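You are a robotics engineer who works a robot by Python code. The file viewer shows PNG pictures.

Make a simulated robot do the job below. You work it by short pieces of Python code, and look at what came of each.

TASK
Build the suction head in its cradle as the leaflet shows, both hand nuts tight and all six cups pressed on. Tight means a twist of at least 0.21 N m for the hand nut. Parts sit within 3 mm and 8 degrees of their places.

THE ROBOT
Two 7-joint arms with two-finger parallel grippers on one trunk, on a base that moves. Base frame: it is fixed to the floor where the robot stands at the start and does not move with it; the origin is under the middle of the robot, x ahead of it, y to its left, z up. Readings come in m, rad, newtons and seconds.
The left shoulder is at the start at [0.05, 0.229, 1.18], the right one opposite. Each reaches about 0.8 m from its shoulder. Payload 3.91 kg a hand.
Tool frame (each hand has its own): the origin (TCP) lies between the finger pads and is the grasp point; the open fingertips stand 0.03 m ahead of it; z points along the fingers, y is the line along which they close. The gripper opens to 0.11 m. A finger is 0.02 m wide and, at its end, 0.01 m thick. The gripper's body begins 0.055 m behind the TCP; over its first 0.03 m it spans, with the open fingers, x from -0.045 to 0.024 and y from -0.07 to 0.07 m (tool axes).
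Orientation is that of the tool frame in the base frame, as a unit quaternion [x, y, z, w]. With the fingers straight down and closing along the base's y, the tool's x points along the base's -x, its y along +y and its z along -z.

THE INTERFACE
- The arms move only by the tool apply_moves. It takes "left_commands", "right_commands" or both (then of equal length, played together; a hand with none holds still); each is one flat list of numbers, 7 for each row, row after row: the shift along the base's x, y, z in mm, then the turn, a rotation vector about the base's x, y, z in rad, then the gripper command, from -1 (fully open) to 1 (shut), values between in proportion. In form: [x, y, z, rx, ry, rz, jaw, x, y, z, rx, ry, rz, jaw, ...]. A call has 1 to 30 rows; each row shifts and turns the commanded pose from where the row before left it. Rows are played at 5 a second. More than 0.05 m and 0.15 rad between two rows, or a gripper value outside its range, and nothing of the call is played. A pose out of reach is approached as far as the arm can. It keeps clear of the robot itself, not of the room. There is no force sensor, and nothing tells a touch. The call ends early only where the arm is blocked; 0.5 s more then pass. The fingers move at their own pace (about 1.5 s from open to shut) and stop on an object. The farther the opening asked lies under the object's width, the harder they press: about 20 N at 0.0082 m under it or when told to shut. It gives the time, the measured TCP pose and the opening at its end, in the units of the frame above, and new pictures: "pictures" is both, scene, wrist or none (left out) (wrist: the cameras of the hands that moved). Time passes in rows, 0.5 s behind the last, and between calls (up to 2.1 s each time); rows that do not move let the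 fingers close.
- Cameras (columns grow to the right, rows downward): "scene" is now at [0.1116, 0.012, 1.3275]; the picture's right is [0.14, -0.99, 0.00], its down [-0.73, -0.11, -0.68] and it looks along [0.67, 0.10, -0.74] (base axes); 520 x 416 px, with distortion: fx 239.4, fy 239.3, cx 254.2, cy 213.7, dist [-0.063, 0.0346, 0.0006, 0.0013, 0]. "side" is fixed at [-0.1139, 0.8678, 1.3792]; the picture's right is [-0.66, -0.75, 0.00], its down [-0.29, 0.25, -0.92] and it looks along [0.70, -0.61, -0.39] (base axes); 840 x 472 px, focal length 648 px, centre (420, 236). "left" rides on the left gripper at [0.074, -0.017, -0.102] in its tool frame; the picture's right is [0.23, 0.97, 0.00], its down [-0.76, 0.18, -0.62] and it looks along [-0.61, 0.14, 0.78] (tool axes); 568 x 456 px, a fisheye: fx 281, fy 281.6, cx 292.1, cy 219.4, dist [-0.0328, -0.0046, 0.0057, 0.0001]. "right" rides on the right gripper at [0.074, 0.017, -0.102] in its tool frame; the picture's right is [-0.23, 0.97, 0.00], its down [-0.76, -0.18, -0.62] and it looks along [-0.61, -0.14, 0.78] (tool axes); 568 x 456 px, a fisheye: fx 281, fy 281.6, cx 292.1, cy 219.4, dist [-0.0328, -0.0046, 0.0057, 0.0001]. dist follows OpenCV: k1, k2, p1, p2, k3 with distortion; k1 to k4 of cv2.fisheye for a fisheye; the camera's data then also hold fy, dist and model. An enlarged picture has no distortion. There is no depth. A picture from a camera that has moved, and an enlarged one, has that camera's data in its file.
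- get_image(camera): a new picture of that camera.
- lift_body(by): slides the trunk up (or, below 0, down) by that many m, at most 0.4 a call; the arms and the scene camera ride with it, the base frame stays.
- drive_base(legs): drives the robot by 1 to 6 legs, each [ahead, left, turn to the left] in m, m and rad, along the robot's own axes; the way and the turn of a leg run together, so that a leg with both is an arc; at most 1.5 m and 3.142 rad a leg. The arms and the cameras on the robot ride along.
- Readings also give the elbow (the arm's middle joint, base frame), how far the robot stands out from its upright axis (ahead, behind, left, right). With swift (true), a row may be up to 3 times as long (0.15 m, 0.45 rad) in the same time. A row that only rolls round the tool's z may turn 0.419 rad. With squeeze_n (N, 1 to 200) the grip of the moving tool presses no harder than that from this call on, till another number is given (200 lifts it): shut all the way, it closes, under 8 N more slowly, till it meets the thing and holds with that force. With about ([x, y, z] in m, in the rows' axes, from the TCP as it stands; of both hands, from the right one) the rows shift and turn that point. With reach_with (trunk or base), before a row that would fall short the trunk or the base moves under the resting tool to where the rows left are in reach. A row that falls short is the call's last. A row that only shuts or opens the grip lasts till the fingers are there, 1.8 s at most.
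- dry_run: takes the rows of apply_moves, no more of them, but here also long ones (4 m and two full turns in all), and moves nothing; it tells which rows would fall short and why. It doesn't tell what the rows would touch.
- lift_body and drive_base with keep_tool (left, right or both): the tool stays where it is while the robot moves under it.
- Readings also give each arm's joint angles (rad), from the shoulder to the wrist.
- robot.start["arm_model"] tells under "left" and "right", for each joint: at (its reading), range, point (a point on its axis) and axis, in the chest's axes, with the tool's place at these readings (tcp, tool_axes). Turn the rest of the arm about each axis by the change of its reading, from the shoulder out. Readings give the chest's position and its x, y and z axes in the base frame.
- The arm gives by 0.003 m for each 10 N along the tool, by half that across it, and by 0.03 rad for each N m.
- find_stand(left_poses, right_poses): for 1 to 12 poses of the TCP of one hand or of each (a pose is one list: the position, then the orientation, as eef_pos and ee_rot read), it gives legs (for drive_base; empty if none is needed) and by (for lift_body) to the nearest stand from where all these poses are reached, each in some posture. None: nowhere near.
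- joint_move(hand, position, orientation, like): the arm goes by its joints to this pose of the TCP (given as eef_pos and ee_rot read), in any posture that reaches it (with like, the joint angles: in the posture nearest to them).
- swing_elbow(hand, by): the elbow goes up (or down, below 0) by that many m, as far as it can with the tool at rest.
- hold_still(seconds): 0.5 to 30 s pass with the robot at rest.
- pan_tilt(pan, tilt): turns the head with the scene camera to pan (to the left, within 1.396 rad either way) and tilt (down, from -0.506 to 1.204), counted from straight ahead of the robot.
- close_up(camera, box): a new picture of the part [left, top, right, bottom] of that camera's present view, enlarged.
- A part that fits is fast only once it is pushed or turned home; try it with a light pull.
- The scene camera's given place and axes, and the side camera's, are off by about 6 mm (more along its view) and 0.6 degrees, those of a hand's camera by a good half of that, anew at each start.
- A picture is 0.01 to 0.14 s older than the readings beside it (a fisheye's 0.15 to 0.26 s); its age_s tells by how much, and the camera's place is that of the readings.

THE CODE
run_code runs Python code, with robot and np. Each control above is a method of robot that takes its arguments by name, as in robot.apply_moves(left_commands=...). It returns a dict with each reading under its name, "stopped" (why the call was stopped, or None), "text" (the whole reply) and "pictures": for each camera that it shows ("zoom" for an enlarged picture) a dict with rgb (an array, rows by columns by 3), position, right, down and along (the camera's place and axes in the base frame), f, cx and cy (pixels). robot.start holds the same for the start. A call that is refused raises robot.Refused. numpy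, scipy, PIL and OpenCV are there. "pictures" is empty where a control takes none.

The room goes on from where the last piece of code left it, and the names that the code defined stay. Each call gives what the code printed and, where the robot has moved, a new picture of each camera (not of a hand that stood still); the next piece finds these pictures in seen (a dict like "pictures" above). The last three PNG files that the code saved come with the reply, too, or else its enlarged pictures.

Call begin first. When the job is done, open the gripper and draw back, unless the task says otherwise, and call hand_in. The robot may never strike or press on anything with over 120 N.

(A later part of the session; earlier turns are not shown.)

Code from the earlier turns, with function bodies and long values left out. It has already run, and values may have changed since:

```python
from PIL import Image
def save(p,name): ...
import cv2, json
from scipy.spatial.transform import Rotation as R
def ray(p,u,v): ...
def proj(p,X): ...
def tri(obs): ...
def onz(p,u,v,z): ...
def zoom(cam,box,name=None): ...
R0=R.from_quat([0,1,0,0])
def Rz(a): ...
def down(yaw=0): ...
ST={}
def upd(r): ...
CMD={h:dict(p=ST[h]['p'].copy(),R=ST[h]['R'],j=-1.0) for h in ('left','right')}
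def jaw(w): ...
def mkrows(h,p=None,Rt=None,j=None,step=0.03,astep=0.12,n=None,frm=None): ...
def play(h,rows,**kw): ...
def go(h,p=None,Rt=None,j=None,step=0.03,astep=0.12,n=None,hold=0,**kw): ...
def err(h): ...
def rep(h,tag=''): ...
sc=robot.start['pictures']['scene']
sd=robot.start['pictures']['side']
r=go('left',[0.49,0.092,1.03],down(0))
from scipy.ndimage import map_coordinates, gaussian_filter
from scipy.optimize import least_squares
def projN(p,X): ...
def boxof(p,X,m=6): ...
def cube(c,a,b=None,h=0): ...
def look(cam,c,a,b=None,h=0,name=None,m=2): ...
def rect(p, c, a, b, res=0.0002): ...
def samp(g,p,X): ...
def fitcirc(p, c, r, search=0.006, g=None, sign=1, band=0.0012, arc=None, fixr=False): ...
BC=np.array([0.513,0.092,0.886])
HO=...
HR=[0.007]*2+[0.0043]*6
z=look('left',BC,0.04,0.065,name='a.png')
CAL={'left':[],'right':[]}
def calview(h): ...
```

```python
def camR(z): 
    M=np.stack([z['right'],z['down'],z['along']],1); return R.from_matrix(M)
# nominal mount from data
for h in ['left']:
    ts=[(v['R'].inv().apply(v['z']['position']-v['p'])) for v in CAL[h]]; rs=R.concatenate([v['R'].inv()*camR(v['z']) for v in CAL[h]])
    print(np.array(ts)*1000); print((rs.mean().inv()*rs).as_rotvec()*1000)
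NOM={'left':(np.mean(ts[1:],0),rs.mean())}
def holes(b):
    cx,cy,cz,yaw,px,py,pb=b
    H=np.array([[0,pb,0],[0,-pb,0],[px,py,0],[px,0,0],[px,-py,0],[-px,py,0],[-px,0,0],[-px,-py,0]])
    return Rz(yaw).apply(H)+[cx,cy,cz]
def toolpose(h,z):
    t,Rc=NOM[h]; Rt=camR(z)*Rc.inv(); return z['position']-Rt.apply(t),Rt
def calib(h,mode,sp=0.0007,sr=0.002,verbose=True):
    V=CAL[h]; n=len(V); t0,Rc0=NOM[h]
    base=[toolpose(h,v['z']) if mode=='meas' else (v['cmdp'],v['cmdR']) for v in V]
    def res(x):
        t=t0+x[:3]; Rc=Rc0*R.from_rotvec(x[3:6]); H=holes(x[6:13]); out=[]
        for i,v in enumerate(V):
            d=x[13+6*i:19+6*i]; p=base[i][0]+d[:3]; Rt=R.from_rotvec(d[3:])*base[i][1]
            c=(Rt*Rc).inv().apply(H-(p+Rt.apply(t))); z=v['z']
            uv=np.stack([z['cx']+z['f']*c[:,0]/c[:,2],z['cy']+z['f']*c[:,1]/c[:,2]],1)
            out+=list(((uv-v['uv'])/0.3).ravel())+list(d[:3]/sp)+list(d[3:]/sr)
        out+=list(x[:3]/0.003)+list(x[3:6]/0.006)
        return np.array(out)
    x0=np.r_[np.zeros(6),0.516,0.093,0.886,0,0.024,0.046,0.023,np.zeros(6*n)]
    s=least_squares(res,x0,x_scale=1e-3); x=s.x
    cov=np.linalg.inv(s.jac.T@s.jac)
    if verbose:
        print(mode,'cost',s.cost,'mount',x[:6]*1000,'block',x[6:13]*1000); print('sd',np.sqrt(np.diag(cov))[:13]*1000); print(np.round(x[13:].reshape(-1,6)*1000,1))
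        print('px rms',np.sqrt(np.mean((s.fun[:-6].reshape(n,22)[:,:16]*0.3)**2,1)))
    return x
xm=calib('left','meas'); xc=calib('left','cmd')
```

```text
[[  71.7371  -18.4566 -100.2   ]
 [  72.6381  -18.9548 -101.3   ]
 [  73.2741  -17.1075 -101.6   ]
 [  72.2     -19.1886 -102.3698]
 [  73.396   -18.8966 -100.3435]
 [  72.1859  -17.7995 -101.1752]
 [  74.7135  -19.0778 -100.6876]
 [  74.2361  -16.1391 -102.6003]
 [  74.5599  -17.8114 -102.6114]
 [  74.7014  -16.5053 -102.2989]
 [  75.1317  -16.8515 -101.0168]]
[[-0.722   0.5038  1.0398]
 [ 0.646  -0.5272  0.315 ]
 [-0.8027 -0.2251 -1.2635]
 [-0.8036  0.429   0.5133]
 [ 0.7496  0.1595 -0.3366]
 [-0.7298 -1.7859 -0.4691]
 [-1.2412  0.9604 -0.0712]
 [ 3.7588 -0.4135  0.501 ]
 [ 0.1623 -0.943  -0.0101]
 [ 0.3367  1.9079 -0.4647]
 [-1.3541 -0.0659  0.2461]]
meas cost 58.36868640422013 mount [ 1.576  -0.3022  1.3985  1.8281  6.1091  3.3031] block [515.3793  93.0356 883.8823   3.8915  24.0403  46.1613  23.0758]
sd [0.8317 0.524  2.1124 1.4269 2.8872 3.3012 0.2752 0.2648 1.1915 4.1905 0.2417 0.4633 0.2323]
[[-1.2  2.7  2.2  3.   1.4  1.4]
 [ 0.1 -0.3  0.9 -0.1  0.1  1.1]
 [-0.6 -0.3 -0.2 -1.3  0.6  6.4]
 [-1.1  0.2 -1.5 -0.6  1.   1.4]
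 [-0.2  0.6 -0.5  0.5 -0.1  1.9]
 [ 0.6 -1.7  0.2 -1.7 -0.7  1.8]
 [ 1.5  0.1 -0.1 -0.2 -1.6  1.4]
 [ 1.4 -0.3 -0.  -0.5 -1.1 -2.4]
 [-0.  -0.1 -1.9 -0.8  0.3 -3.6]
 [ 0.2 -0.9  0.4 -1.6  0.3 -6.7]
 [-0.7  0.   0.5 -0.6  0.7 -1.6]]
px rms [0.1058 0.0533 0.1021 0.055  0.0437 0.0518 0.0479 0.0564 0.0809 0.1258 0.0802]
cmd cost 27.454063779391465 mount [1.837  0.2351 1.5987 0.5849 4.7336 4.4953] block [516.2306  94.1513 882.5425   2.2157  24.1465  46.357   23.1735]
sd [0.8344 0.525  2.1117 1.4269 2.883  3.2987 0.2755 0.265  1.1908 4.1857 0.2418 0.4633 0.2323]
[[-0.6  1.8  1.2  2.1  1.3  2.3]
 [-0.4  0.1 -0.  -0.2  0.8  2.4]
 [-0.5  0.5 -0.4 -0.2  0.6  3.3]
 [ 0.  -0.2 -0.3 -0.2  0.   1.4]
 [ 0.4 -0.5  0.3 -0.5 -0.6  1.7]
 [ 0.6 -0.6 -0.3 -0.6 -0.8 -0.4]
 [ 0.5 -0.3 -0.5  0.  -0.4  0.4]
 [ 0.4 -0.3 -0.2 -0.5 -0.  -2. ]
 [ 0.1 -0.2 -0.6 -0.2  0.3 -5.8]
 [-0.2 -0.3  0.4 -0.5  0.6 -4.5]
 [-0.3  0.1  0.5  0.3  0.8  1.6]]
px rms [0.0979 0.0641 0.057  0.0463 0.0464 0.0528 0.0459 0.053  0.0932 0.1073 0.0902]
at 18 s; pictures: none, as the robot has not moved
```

```python
def pnp(h,z,uv,x):
    # true tool pose from the holes, with calibration x
    t0,Rc0=NOM[h]; t=t0+x[:3]; Rc=Rc0*R.from_rotvec(x[3:6]); H=holes(x[6:13]); p0,Rt0=CMD[h]['p'],CMD[h]['R']
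    def res(d):
        p=p0+d[:3]; Rt=R.from_rotvec(d[3:])*Rt0
        c=(Rt*Rc).inv().apply(H-(p+Rt.apply(t)))
        return np.r_[(np.stack([z['cx']+z['f']*c[:,0]/c[:,2],z['cy']+z['f']*c[:,1]/c[:,2]],1)-uv).ravel()/0.1,d[:3]/0.003,d[3:]/0.005]
    return least_squares(res,np.zeros(6),x_scale=1e-3).x
def probe(h,tag=''):
    z=look(h,BC,0.04,0.065)
    fs=[fitcirc(z,BC+o,r_,0.012) for o,r_ in zip(HO,HR)]; uv=np.array([projN(z,f[0]) for f in fs])
    d=pnp(h,z,uv,xc); tp,tR=toolpose(h,z)
    print(tag,'t',ST['t'],'read',np.round(err(h)[0],1),'camread',np.round((tp-CMD[h]['p'])*1000,1),np.round((tR*CMD[h]['R'].inv()).as_rotvec()*1000,1),'pnp',np.round(d*1000,2))
r=robot.get_image(camera='left'); print(r.keys(), r['text'])
go('left',[0.515,0.093,0.99],down(0)); probe('left','arrive')
for i in range(3):
    upd(robot.hold_still(seconds=1.0)); probe('left','hold')
for d in [(1,0,0),(1,0,0),(-1,0,0),(-1,0,0),(0,1,0),(0,1,0),(0,-1,0),(0,-1,0),(0,0,-1),(0,0,-1),(0,0,2)]:
    go('left',CMD['left']['p']+np.array(d)/1000); probe('left',str(d))
```

```text
dict_keys(['stopped', 'text', 'taken', 'pictures']) taken
arrive t 24.0 read [-0.7 -1.3  1.1] camread [-0.9 -2.7  1.5] [-0.5  5.4  0.7] pnp [ 1.3  -1.31  0.41 -1.    3.86 29.29]
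hold t 25.0 read [-0.7 -1.   0.9] camread [-0.2 -0.5  0.2] [-1.   4.4  4.8] pnp [ 0.85 -1.42  0.28  0.22  3.57  7.54]
hold t 26.0 read [-0.8 -1.1  1. ] camread [-0.3 -0.6  0.2] [-0.9  4.4  4.7] pnp [ 0.93 -1.44  0.29 -0.09  4.32  7.31]
hold t 27.0 read [-0.8 -1.1  0.9] camread [-0.3 -0.6  0.2] [-1.   4.4  4.7] pnp [ 0.92 -1.46  0.29 -0.08  4.32  7.32]
(1, 0, 0) t 27.4 read [-0.1 -1.2  0.6] camread [-0.4 -1.2  0.9] [1.1 2.4 5.3] pnp [-0.1  -1.44  0.3  -0.12  4.28  7.31]
(1, 0, 0) t 27.8 read [ 0.3 -0.6 -0.5] camread [-1.1 -0.7  1.2] [-0.7  4.1  6.4] pnp [-0.07 -1.24  0.35 -0.24  4.25  7.6 ]
(-1, 0, 0) t 28.3 read [ 0.5 -2.  -0.1] camread [-0.3 -1.4  0.3] [-0.5  2.2  4.1] pnp [ 1.89 -1.09  0.35 -0.31  3.86  7.46]
(-1, 0, 0) t 29.0 read [-0.8 -0.3  0.2] camread [-0.9 -1.   0.1] [0.7 2.4 6.2] pnp [ 0.84 -0.66  0.24  0.19  4.31  7.31]
(0, 1, 0) t 29.4 read [-1.  -0.7  1. ] camread [ 0.6 -1.5 -0.3] [0.6 5.5 5.1] pnp [ 1.29 -1.82  0.35  0.06  4.41  7.48]
(0, 1, 0) t 29.9 read [-0.7 -0.4 -0.4] camread [-0.3 -1.6  0.6] [-0.2  4.1  6.1] pnp [ 1.08 -1.96  0.33  0.11  4.1   7.11]
(0, -1, 0) t 30.3 read [ 0.   0.1 -0.2] camread [ 0.6 -0.5 -0.2] [0.  3.1 6.2] pnp [ 0.92  0.01  0.33 -0.12  4.15  7.23]
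(0, -1, 0) t 30.7 read [ 0.3 -0.9  1.1] camread [-0.2 -1.9  1. ] [-0.4  3.7  5.3] pnp [1.08 0.13 0.41 0.27 3.9  7.72]
(0, 0, -1) t 31.1 read [ 0.5 -1.1  0.5] camread [-0.4 -1.4  0.2] [0.1 3.8 5.3] pnp [ 1.25 -0.81  1.43 -0.2   3.92  7.48]
(0, 0, -1) t 31.6 read [-0.9 -0.1  1.6] camread [-0.6 -1.   0.9] [1.3 2.6 6.7] pnp [ 1.25 -0.84  1.43 -0.03  4.02  7.4 ]
(0, 0, 2) t 32.1 read [ 0.  -0.7  1.1] camread [-0.2 -1.5 -0. ] [-2.   2.8  5.5] pnp [ 1.15 -0.85 -1.36  0.33  3.96  7.25]
at 32 s; pictures: scene, left, side, 093_zoom.png, 096_zoom.png, 099_zoom.png
```

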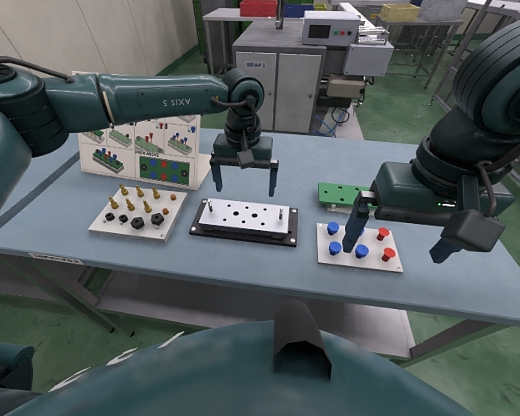

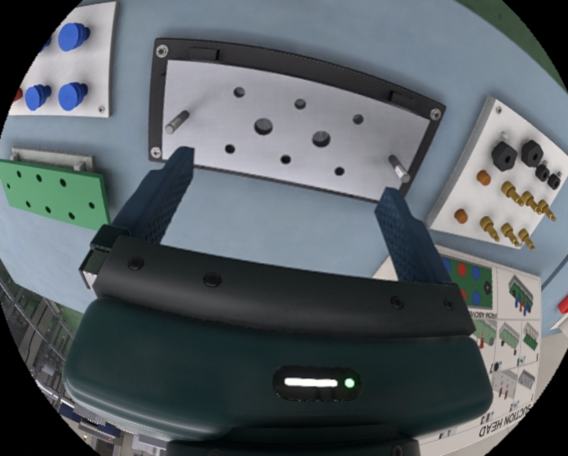

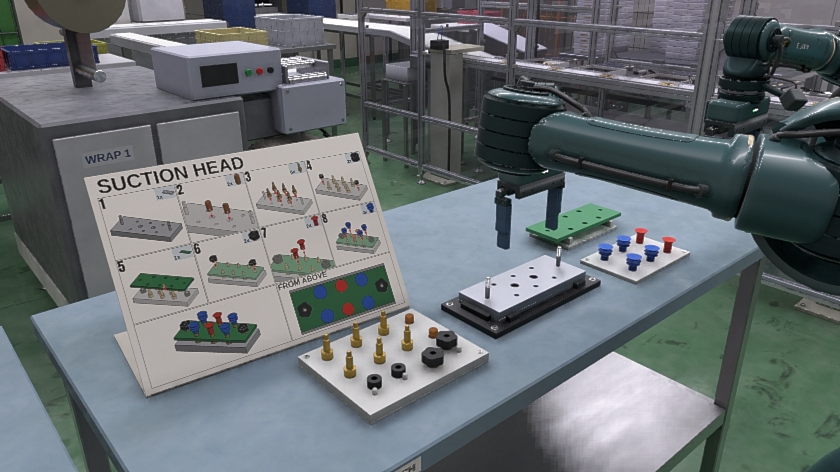

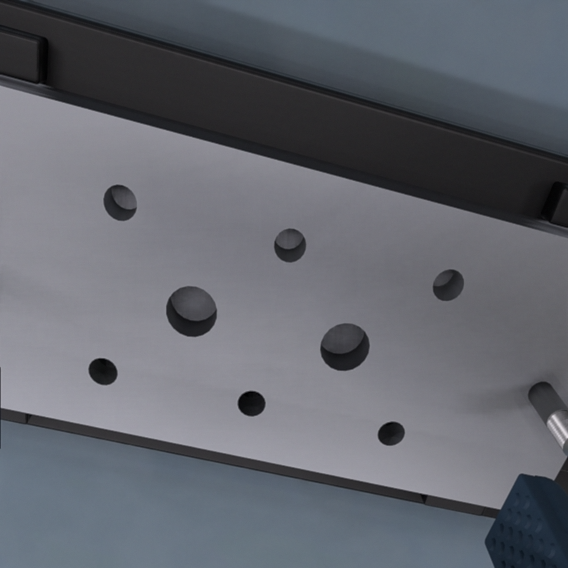

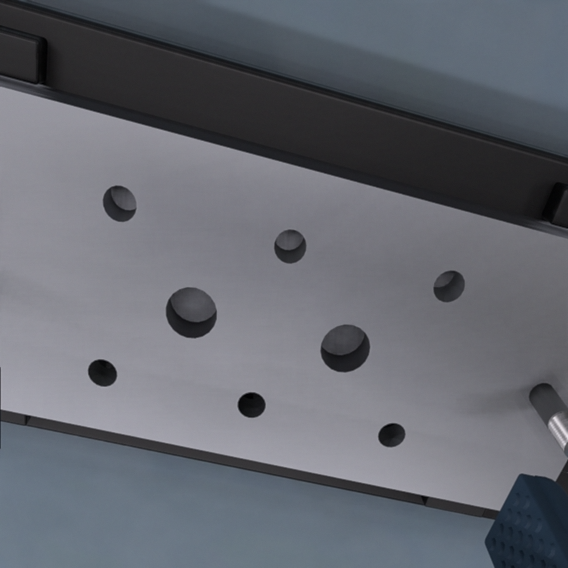

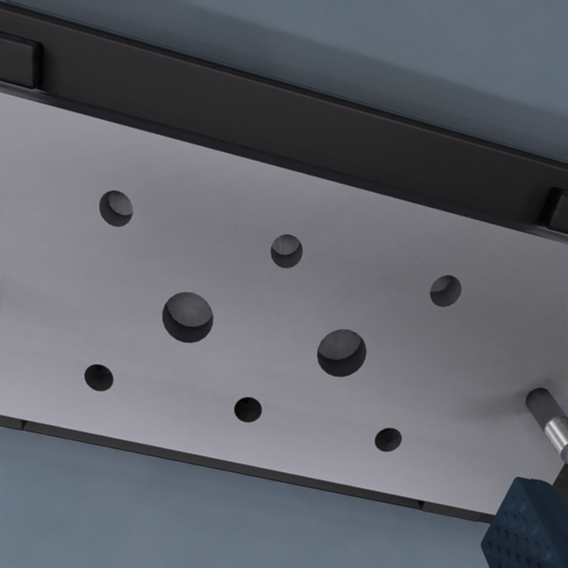

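```python
def rest(s=1.0): return upd(robot.hold_still(seconds=s))
CAL['left']=[]
def calrun(h,poses):
    for yaw,zz,off,side,tx,ty in poses:
        Rt=R.from_rotvec([tx,ty,0])*down(yaw)
        p=np.array([BC[0],BC[1],zz])+Rz(yaw).apply([off,side,0])+np.array([0,-tx*0.09,0])
        go(h,p,Rt); rest(1.2); calview(h)
calrun('left',[(0,0.975,0.005,0,0,0),(0,1.0,0.04,0.04,0,0),(0,1.0,0.04,-0.05,0,0),(0,1.08,-0.03,0.0,0,0),(0,1.10,0.02,0.0,0,0),(0,1.02,0,0.06,0,0),(0,1.02,0,-0.06,0,0),(-0.6,1.0,0.01,0,0,0),
 (0,1.0,0.0,0,0.45,0),(0,1.0,0.0,0,-0.45,0),(0,1.0,0.03,0,0,0.35),(0,1.01,-0.05,0,0,-0.4),(0.8,1.0,0.01,0,0,0),(1.57,1.02,0.0,0,0,0),(2.4,1.0,0.01,0,0,0),(3.14,0.98,0.005,0,0,0),(3.9,1.0,0.005,0,0,0),(3.14,1.0,0.01,0,0.4,0),(3.14,1.0,0.01,0,-0.4,0),(2.4,1.0,0.01,0,0,0),(1.57,1.01,0.0,0,0,0),(0.8,1.0,0.01,0,0,0),(0,0.98,0.005,0,0,0)])
xm=calib('left','meas'); xc=calib('left','cmd')
Image.fromarray(np.zeros((8,8,3),np.uint8)).save('a.png')
```

```text
mean [0.5161 0.0928 0.886 ] r [7.19 7.21 4.23 4.22 4.24 4.28 4.3  4.3 ] res 0.04
  mean [0.5188 0.0937 0.886 ] r [7.29 7.3  4.3  4.31 4.32 4.32 4.33 4.34] res 0.04
  mean [0.5182 0.0891 0.886 ] r [7.21 7.24 4.25 4.27 4.29 4.27 4.29 4.31] res 0.04
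  mean [0.518  0.0928 0.886 ] r [7.35 7.36 4.33 4.33 4.35 4.37 4.38 4.39] res 0.04
  mean [0.5188 0.0909 0.886 ] r [7.36 7.37 4.35 4.36 4.38 4.37 4.37 4.38] res 0.04
  mean [0.517  0.0937 0.886 ] r [7.31 7.33 4.32 4.32 4.33 4.35 4.35 4.36] res 0.04
  mean [0.516  0.0895 0.886 ] r [7.25 7.26 4.28 4.29 4.3  4.3  4.32 4.34] res 0.04
  mean [0.5169 0.0913 0.886 ] r [7.26 7.27 4.28 4.26 4.26 4.32 4.33 4.32] res 0.04
  mean [0.5176 0.0925 0.886 ] r [7.26 7.3  4.28 4.3  4.32 4.31 4.33 4.36] res 0.04
  mean [0.5164 0.0943 0.886 ] r [7.3  7.29 4.29 4.29 4.29 4.34 4.34 4.33] res 0.04
  mean [0.5172 0.0928 0.886 ] r [7.26 7.28 4.29 4.31 4.31 4.3  4.33 4.31] res 0.04
  mean [0.5145 0.0922 0.886 ] r [7.21 7.22 4.25 4.25 4.27 4.28 4.29 4.3 ] res 0.04
  mean [0.5169 0.0939 0.886 ] r [7.27 7.29 4.28 4.3  4.33 4.3  4.31 4.32] res 0.04
  mean [0.5158 0.0939 0.886 ] r [7.27 7.3  4.32 4.32 4.34 4.29 4.31 4.33] res 0.04
  mean [0.5133 0.0959 0.886 ] r [7.28 7.28 4.31 4.32 4.32 4.27 4.27 4.27] res 0.04
  mean [0.5137 0.0944 0.886 ] r [7.25 7.22 4.31 4.3  4.26 4.27 4.25 4.24] res 0.04
  mean [0.5145 0.094  0.886 ] r [7.27 7.24 4.31 4.29 4.24 4.31 4.26 4.24] res 0.04
  mean [0.513  0.0938 0.886 ] r [7.28 7.29 4.31 4.31 4.32 4.3  4.29 4.28] res 0.04
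  mean [0.5145 0.0962 0.886 ] r [7.2  7.16 4.3  4.26 4.23 4.25 4.24 4.22] res 0.04
  mean [0.5142 0.095  0.886 ] r [7.24 7.24 4.28 4.29 4.28 4.25 4.24 4.25] res 0.04
  mean [0.5157 0.0952 0.886 ] r [7.3  7.32 4.32 4.34 4.35 4.31 4.31 4.34] res 0.04
  mean [0.5184 0.095  0.886 ] r [7.26 7.27 4.27 4.29 4.31 4.28 4.31 4.32] res 0.04
  mean [0.5161 0.0915 0.886 ] r [7.19 7.22 4.23 4.21 4.25 4.28 4.29 4.3 ] res 0.04
meas cost 31.717939131258976 mount [ 3.8921 -1.0885 -4.7851  1.0754  4.4712  5.7581] block [515.3556  93.5197 881.9027  -0.8456  24.9404  47.9002  23.9442]
sd [0.3893 0.3335 1.0429 0.9538 1.9216 2.2037 0.1697 0.1694 0.7384 2.7662 0.0979 0.1871 0.0944]
[[ 0.2 -0.3  0.3 -0.3 -0.1  0.1]
 [-0.4  0.1 -0.5  0.5  0.1  0. ]
 [-0.3  0.9  0.3  0.7  0.1 -0.6]
 [-0.7 -0.4 -0.3 -0.9  1.5 -0.2]
 [-0.3  0.8  0.2  1.3  0.6 -0. ]
 [ 0.2  0.6 -0.3  0.7 -0.2 -0.3]
 [ 0.5  0.4  0.3  0.3 -0.6  0.4]
 [-0.5  0.2 -0.3  0.1  0.4  0.6]
 [-0.6 -1.  -1.  -0.6  0.5 -0.7]
 [ 0.5 -0.8 -0.3 -0.1 -0.2 -0.4]
 [ 0.3 -0.3 -0.1 -0.4 -0.5 -0.3]
 [ 0.2  0.2  1.  -0.8 -0.7  0.7]
 [ 0.3  0.2 -0.4 -0.2 -0.3 -0.1]
 [ 0.5  0.9  0.4  0.8 -0.4 -0.8]
 [ 1.  -0.4 -0.7  0.1 -0.9  1.1]
 [ 0.2 -0.1 -0.1 -0.4  0.1 -0.3]
 [-1.  -0.8  0.1 -0.7  0.8  0.3]
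 [ 0.3 -0.4 -0.1 -0.3 -0.1 -0.3]
 [-0.5  0.   1.1 -0.8  0.8 -0.1]
 [ 0.5  0.2  0.5  0.4 -0.3  0.1]
 [ 0.4 -0.  -0.7  0.2 -0.5  0.2]
 [-1.1 -0.9 -0.1 -1.2  0.9  1.1]
 [ 0.2  0.8  0.5  1.2  0.3 -0.7]]
px rms [0.0335 0.0437 0.0502 0.035  0.0299 0.0321 0.0341 0.0344 0.0465 0.0366 0.0687 0.0417 0.0352 0.0386 0.0668 0.0866 0.0875 0.058  0.0682 0.0509 0.0436 0.0398
 0.0546]
cmd cost 47.89410858340723 mount [ 4.2952 -0.3017 -4.164   1.5409  3.177   6.5445] block [515.5865  95.4233 880.8256  -4.3976  24.9558  47.9145  23.9514]
sd [0.3893 0.3333 1.042  0.9533 1.9197 2.1967 0.1697 0.1695 0.7369 2.7596 0.0979 0.1871 0.0944]
[[-0.8  0.7 -0.4 -0.   1.1  3. ]
 [-0.2 -0.  -0.4  0.2  0.3  2.8]
 [-0.6 -0.2 -0.4 -0.9  0.3  2.7]
 [ 0.1 -0.5 -0.9 -1.2  0.9  2.5]
 [-0.1  0.   0.1 -0.3  0.3  3. ]
 [ 0.5 -0.3 -0.3 -0.4  0.3  2.8]
 [-0.1 -0.1  0.6 -0.1  0.3  2.8]
 [ 0.8  0.2  0.7 -0.3 -0.5  0.8]
 [-0.4 -0.1  0.3 -0.2  0.7 -4.3]
 [ 0.5  0.3 -0.3  1.8 -1.1 -3.6]
 [ 0.1  0.1 -0.9 -0.3 -0.5  1.8]
 [ 0.1  0.6 -0.4  2.   0.3 -2.8]
 [-0.3  0.3  0.3  0.5  0.3 -0.9]
 [ 0.1  0.2  0.6  0.6  0.4 -2.6]
 [ 0.3  0.5  0.1  0.3  0.  -1.4]
 [-0.5 -0.1  0.3 -1.6  0.9 -5.4]
 [-0.5  0.2  0.2 -0.7  0.1 -1. ]
 [-0.   0.  -0.1 -0.4  0.2  1.2]
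 [ 0.6  0.1  0.4  0.2 -1.5 -1.1]
 [-0.2 -0.5  0.9 -0.6 -0.1  1.4]
 [ 0.1 -0.3  0.   0.2 -0.8  0.2]
 [ 0.  -0.6  0.2 -0.2  0.2 -2.8]
 [ 0.5 -0.5 -0.5 -0.7 -0.1  1.9]]
px rms [0.0693 0.0724 0.0489 0.0791 0.0541 0.0715 0.0621 0.0539 0.0964 0.0686 0.0806 0.0536 0.0284 0.0587 0.0681 0.1211 0.1088 0.0734 0.0915 0.081  0.0767 0.0502
 0.0513]
at 95 s; pictures: scene, left, side, a.png
```

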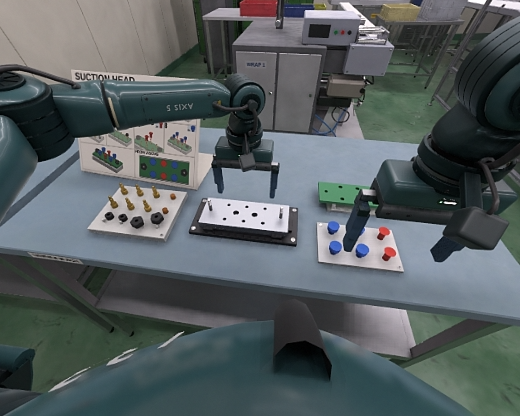

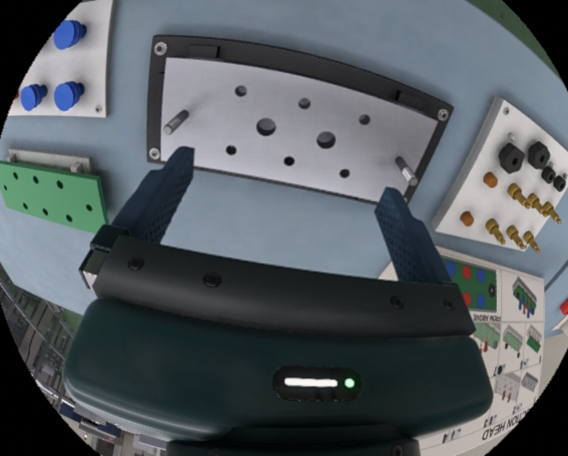

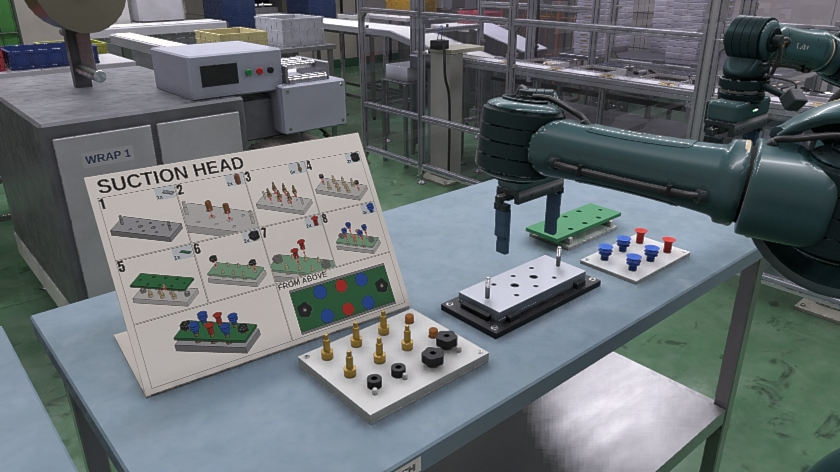

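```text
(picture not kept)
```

```python
def calib2(h,sp=0.0006,sr=0.0012,block=None):
    V=CAL[h]; n=len(V); t0,Rc0=NOM[h]; al=Rc0.apply([0,0,1])
    base=[toolpose(h,v['z']) for v in V]
    def res(x):
        t=t0+x[:3]; Rc=Rc0*R.from_rotvec(x[3:6]); H=holes(np.r_[x[6:10],.025,.048,.024]); out=[]
        for i,v in enumerate(V):
            d=x[16+6*i:22+6*i]; p=base[i][0]+d[:3]; Rt=R.from_rotvec(d[3:])*base[i][1]
            c=(Rt*Rc).inv().apply(H-(p+Rt.apply(t))); z=v['z']
            uv=np.stack([z['cx']+z['f']*c[:,0]/c[:,2],z['cy']+z['f']*c[:,1]/c[:,2]],1)
            out+=list(((uv-v['uv'])/0.1).ravel())+list(d[:3]/sp)+list(d[3:]/sr)
            out+=list((p-v['p'])/sp)+list((Rt*v['R'].inv()).as_rotvec()/0.0015)
            out+=list((p-v['cmdp']-x[10:13])/0.0005)+list(((Rt*v['cmdR'].inv()).as_rotvec()-x[13:16])/0.003)
        out+=list(x[:3]/0.008)+list(x[3:6]/0.008)
        return np.array(out)
    x0=np.r_[np.zeros(6),0.516,0.093,0.882,0,np.zeros(6),np.zeros(6*n)]
    s=least_squares(res,x0,x_scale=1e-3); x=s.x; cov=np.linalg.inv(s.jac.T@s.jac)
    print('cost',s.cost,'mount',x[:6]*1000,'block',x[6:10]*1000,'cmdoff',x[10:16]*1000); print('sd',np.sqrt(np.diag(cov))[:16]*1000)
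    F=s.fun[:-6].reshape(n,-1); print('rms groups',[round(float(np.sqrt(np.mean(F[:,a:b]**2))),2) for a,b in[(0,16),(16,19),(19,22),(22,25),(25,28),(28,31),(31,34)]])
    print(np.round(np.c_[F[:,28:31]*0.5,F[:,31:34]*3],1))
    return x
# better nominal mount
h='left'
ts=[(v['R'].inv().apply(v['z']['position']-v['p'])) for v in CAL[h]]; rs=R.concatenate([v['R'].inv()*camR(v['z']) for v in CAL[h]])
print(np.mean(ts,0),np.std(ts,0),rs.mean().as_matrix())
NOM['left']=(np.mean(ts,0),rs.mean())
xL=calib2('left')
MNT={'left':(NOM['left'][0]+xL[:3],NOM['left'][1]*R.from_rotvec(xL[3:6]))}
def withpose(h,z,p,Rt):
    t,Rc=MNT[h]; M=(Rt*Rc).as_matrix(); q=dict(z); q.update(position=p+Rt.apply(t),right=M[:,0],down=M[:,1],along=M[:,2],tp=np.array(p),tR=Rt,h=h); return q
def intool(h,z): return withpose(h,z,np.zeros(3),R.identity())
def draw(z,name,pts=(),lines=(),scale=1.5):
    im=cv2.resize(z['rgb'],None,fx=scale,fy=scale,interpolation=cv2.INTER_CUBIC)
    f=lambda X:(projN(z,X)+0.5)*scale-0.5
    for L in lines:
        col=(0,255,0)
        if isinstance(L,tuple): L,col=L
        cv2.polylines(im,[np.round(f(np.array(L))*16).astype(np.int32)],False,col,1,cv2.LINE_AA,4)
    for X in pts:
        u=np.round(f(X)*16).astype(int); cv2.circle(im,tuple(int(a) for a in u),40,(255,0,0),1,cv2.LINE_AA,4)
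    Image.fromarray(im).save(name)
go('left',j=jaw(0.03),hold=8); rest(1); print(ST['left']['w'])
zt=intool('left',zoom('left',[222,130,362,270]))
w=ST['left']['w']/2
draw(zt,'a.png',lines=[[[a*.01,s*w,zz] for a,zz in[(-1,-.02),(-1,.03),(1,.03),(1,-.02)]] for s in(-1,1)]+[[[.01,s*w,.03],[.01,s*(w+.01),.03],[.01,s*(w+.01),0]] for s in(-1,1)],pts=[[0,0,0],[0,0,.03]])
```

```text
[ 0.0743 -0.0174 -0.1012] [0.0011 0.0011 0.0008] [[ 0.2276 -0.7612 -0.6072]
 [ 0.9738  0.1778  0.142 ]
 [-0.0001 -0.6236  0.7817]]
cost 207.48884666086593 mount [ 4.0572 -0.9195 -5.4389  0.7174  4.5639  5.2561] block [515.1134  94.0564 882.0889  -0.3106] cmdoff [-0.3344 -1.3939  0.75   -0.4441  0.7725  2.0176]
sd [0.104  0.1367 0.3396 0.3372 0.8278 0.9628 0.0964 0.0962 0.3428 1.2158 0.1367 0.1367 0.1367 0.646  0.648  0.6551]
rms groups [0.47, 1.1, 0.56, 1.18, 0.58, 0.91, 0.85]
[[-0.6  0.6 -0.5  0.4  3.4  3.4]
 [-0.   0.  -0.5  1.3  2.9  3.1]
 [-0.  -0.3 -0.6 -0.6  2.3  3. ]
 [ 0.5 -1.  -0.8 -0.   3.3  3.1]
 [ 0.4  0.1  0.3 -0.9  2.5  3.1]
 [ 0.6 -0.4 -0.2  0.3  3.2  3.1]
 [ 0.5 -0.4  0.6  0.4  2.1  3.3]
 [ 0.9  0.3  0.7 -1.4  1.4  0.4]
 [-0.2  0.3  0.6 -2.6  2.7 -4.7]
 [ 0.2 -0.1 -0.2  2.1 -3.3 -4.3]
 [-0.3  0.2 -1.  -1.7 -1.7  2.2]
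 [ 0.4  0.3 -0.3  2.8  1.  -3.6]
 [-0.3  0.1  0.2  1.8 -0.2 -1. ]
 [ 0.3  0.1  0.5  1.9  0.5 -3. ]
 [ 0.2  0.7  0.   0.2 -1.  -1.8]
 [-0.7  0.   0.2 -1.1  0.6 -6.1]
 [-0.9  0.6  0.  -2.3 -2.1 -0.9]
 [-0.1  0.4  0.  -0.2 -0.3  1.1]
 [-0.  -0.2  0.5  2.9 -6.7 -0.9]
 [-0.7  0.   1.  -3.4 -4.8  1.9]
 [-0.4 -0.3 -0.   0.6 -5.2 -0.2]
 [ 0.  -0.6  0.2  0.  -0.3 -3.4]
 [ 0.4 -0.6 -0.6 -0.7 -0.3  2.1]]
0.0299
at 99 s; pictures: scene, left, side, a.png
```

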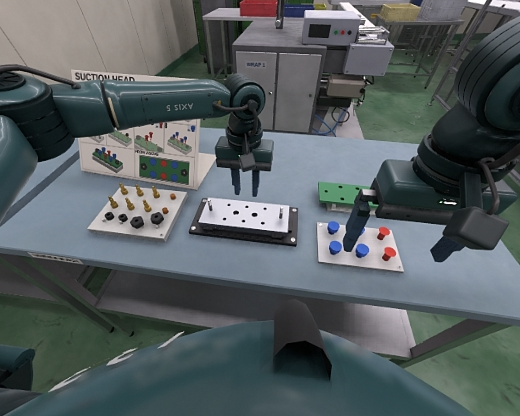

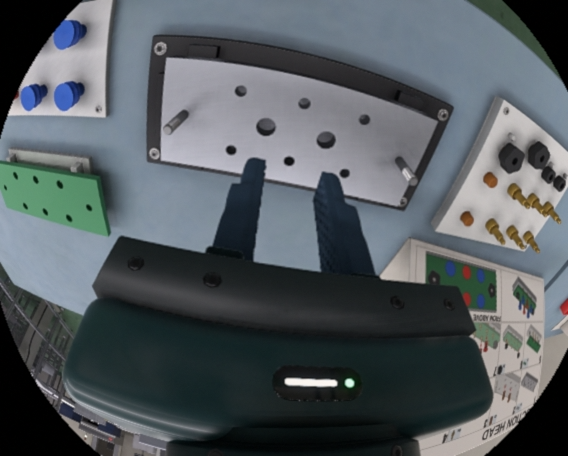

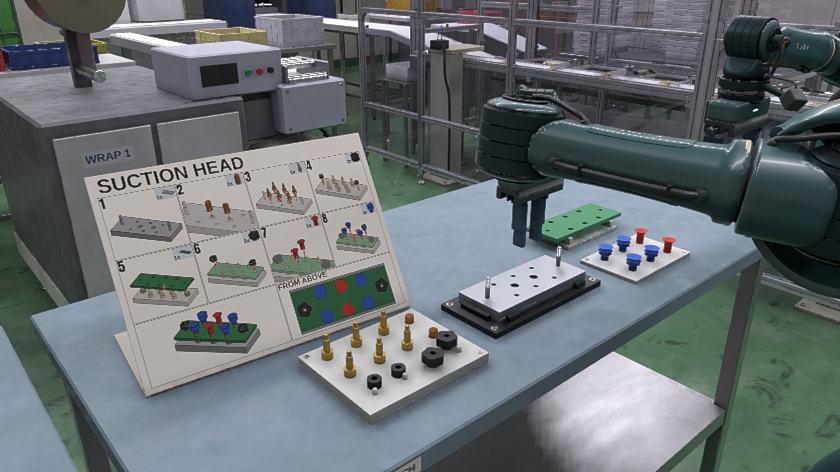

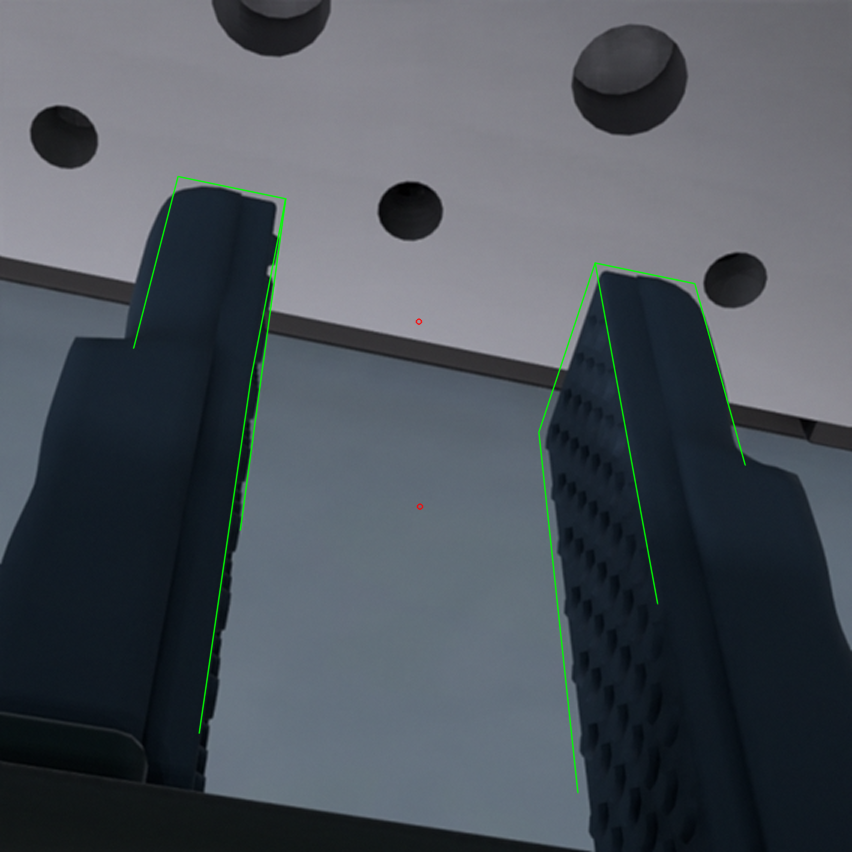

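```python
CMD['left']['p']=CMD['left']['p']+xL[10:13]; CMD['left']['R']=R.from_rotvec(xL[13:16])*CMD['left']['R']
BLK=np.r_[xL[6:10],.025,.048,.024]; HL=holes(BLK); BC=BLK[:3].copy(); ZB=BC[2]
def estpose(h,z,free=True):
    tp,tR=toolpose(h,z); s=ST[h]; c=CMD[h]
    wc=0.45 if free else 0.0
    p=wc*c['p']+(1-wc)*(tp+s['p'])/2
    Rt=R.concatenate([tR,s['R'],c['R']]).mean(weights=[1,0.8,0.2 if free else 0])
    return p,Rt
RAW={}
def view(h,c,a,b=None,hh=0,name=None,free=True,m=2,pose=None):
    raw=robot.get_image(camera=h)['pictures'][h]; RAW[h]=raw
    pose=pose or estpose(h,raw,free)
    q=withpose(h,raw,*pose)
    z=zoom(h,boxof(q,cube(c,a,b,hh),m),name)
    return withpose(h,z,*pose)
TC=np.array([0.51,0.375,0.875])
TV=[]
for i,(p,yaw) in enumerate([([0.50,0.375,0.98],0),([0.50,0.33,0.98],0.9),([0.50,0.40,0.98],-0.6)]):
    go('left',p,down(yaw),j=-1); rest(1.2); rep('left')
    TV.append(view('left',TC,0.075,0.095))
    im=rect(TV[-1],[0.51,0.375,0.866],0.09,0.12,0.00025); Image.fromarray(im).save('abc'[i]+'.png')
```

```text
left p [0.4991 0.3752 0.9787] dp [-0.9  0.2 -1.3] dr [-4. -4.  2.] w 0.1098 q7 -2.686 t 103.0
 left p [0.4992 0.3294 0.9793] dp [-0.8 -0.6 -0.7] dr [ 0.1  4.5 -6.7] w 0.1098 q7 -1.672 t 106.1
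 left p [0.4997 0.3845 0.9804] dp [ -0.3 -15.5   0.4] dr [ -1.2  -3.8 302.9] w 0.1098 q7 -3.012 t 109.9
at 110 s; pictures: scene, left, side, a.png, b.png, c.png
```

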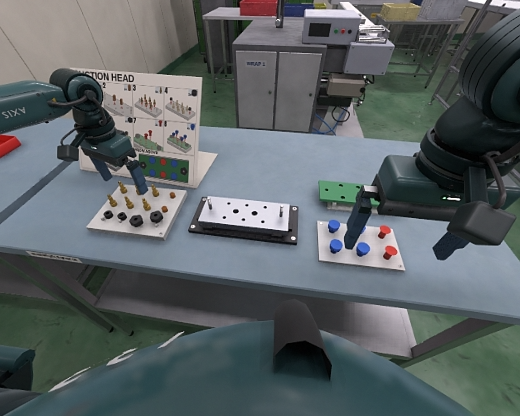

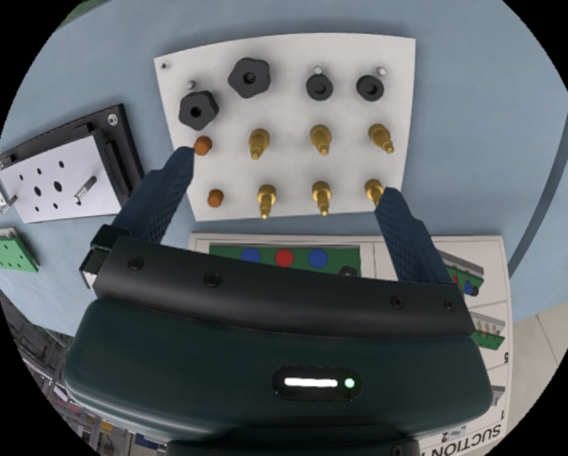

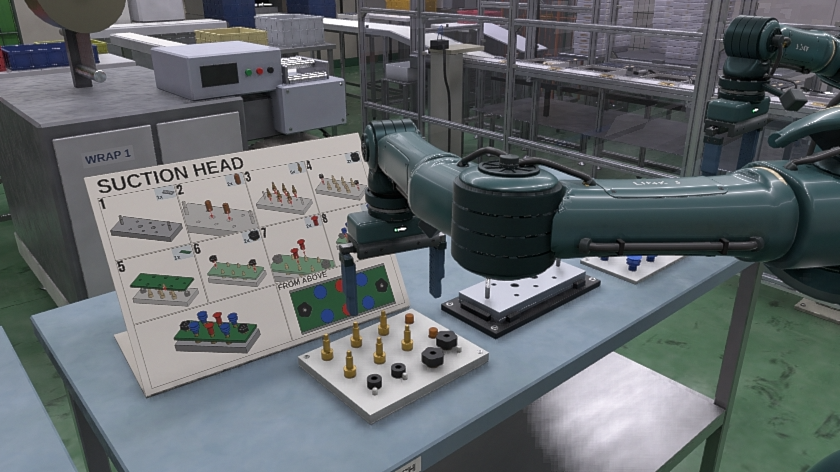

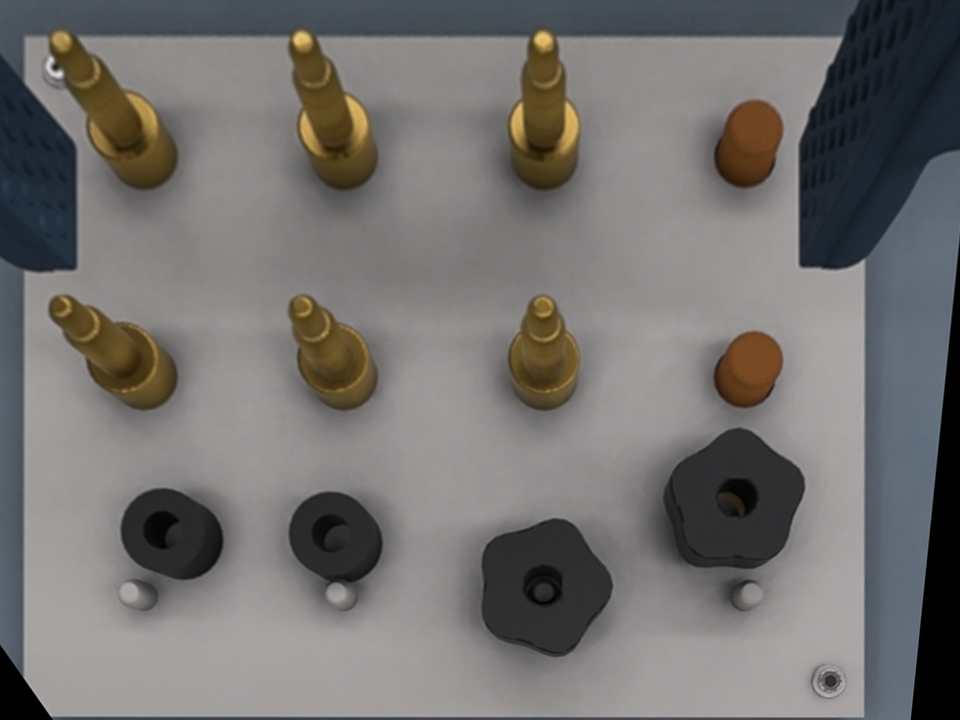

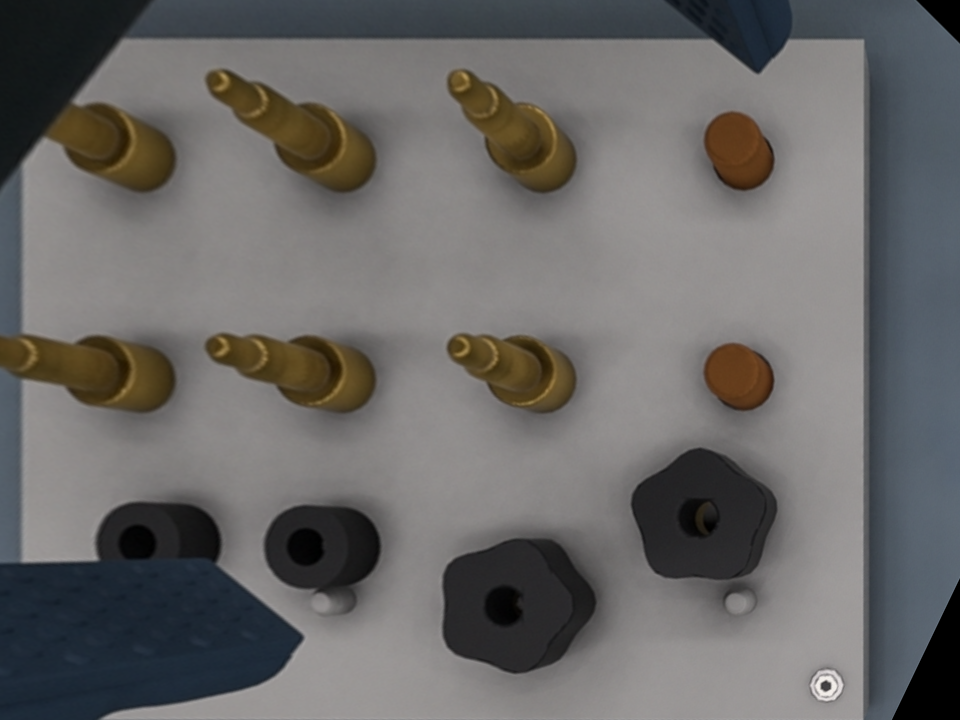

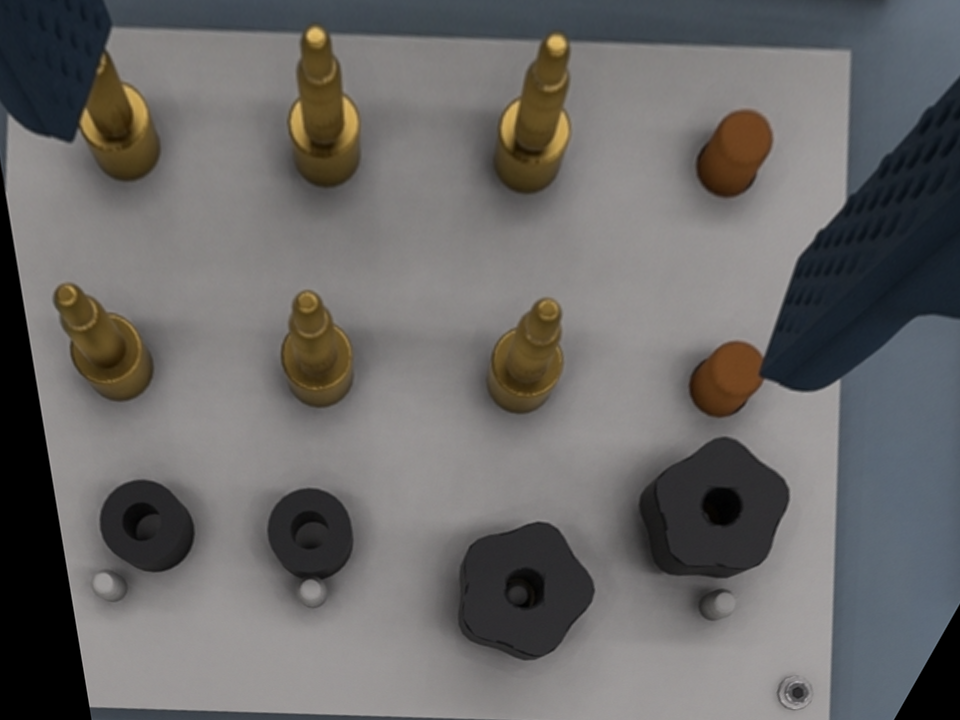

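```python
def resync(h,n=4):
    ps=[];Rs=[]
    for i in range(n):
        s=1 if i%2==0 else -1
        go(h,CMD[h]['p']+[0,0,0.002*s]); rest(0.8)
        raw=robot.get_image(camera=h)['pictures'][h]; tp,tR=toolpose(h,raw)
        ps+=[tp-CMD[h]['p'],ST[h]['p']-CMD[h]['p']]; Rs+=[(tR*CMD[h]['R'].inv()).as_rotvec()]
    dp=np.mean(ps,0); dr=np.mean(Rs,0); print('resync',dp*1000,dr*1000)
    CMD[h]['p']=CMD[h]['p']+dp; CMD[h]['R']=R.from_rotvec(dr)*CMD[h]['R']
_play=play
def play(h,rows,**kw):
    r=None
    for i in range(0,len(rows),30):
        ch=rows[i:i+30]
        r=upd(robot.apply_moves(**{h+'_commands':[float(x) for row in ch for x in row]},**kw))
        for row in ch:
            CMD[h]['p']=CMD[h]['p']+np.array(row[:3])/1000; CMD[h]['R']=R.from_rotvec(row[3:6])*CMD[h]['R']; CMD[h]['j']=row[6]
        extra=[l for l in r['text'].split('\n') if not any(l.startswith(k) for k in('t:','left_','right_','trunk travel','robot x','stands out','chest ','head pan','left joints allow','right joints allow'))]
        if r['stopped'] or extra:
            print('NOTE',r['stopped'],extra)
        if r['stopped'] or any('short' in l for l in extra):
            CMD[h]['p']=ST[h]['p'].copy(); CMD[h]['R']=ST[h]['R']; raise RuntimeError('stopped')
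    return r
CMD['left']['p']=ST['left']['p'].copy(); CMD['left']['R']=ST['left']['R']
go('left',[0.5,0.385,0.98],down(0.1)); rest(); rep('left'); resync('left',6)
TV=TV[:2]
for i,(p,yaw) in enumerate([([0.49,0.42,0.98],0.0),([0.47,0.36,0.98],1.57),([0.50,0.31,0.98],0)]):
    go('left',p,down(yaw),j=-1); rest(1.2); rep('left')
    TV.append(view('left',TC,0.075,0.095))
    im=rect(TV[-1],[0.51,0.375,0.866],0.09,0.12,0.00025); Image.fromarray(im).save('abc'[i]+'.png')
```

```text
left p [0.4998 0.3847 0.9793] dp [-0.2 -0.3 -0.7] dr [-2.2  3.9  4. ] w 0.1098 q7 -2.616 t 112.2
resync [-0.573   0.1442 -0.9098] [-1.4962  3.4525  2.5913]
 left p [0.4908 0.4193 0.9807] dp [ 0.8 -0.7  0.7] dr [-0.  4.  6.] w 0.1098 q7 -2.801 t 122.1
 left p [0.4708 0.3595 0.9806] dp [ 0.8 -0.5  0.6] dr [ 5.7  2.8 -0.6] w 0.1098 q7 -1.025 t 126.4
 left p [0.5003 0.3089 0.9801] dp [ 0.3 -1.1  0.1] dr [ 4. -0.  6.] w 0.1098 q7 -2.505 t 130.8
at 131 s; pictures: scene, left, side, a.png, b.png, c.png
```

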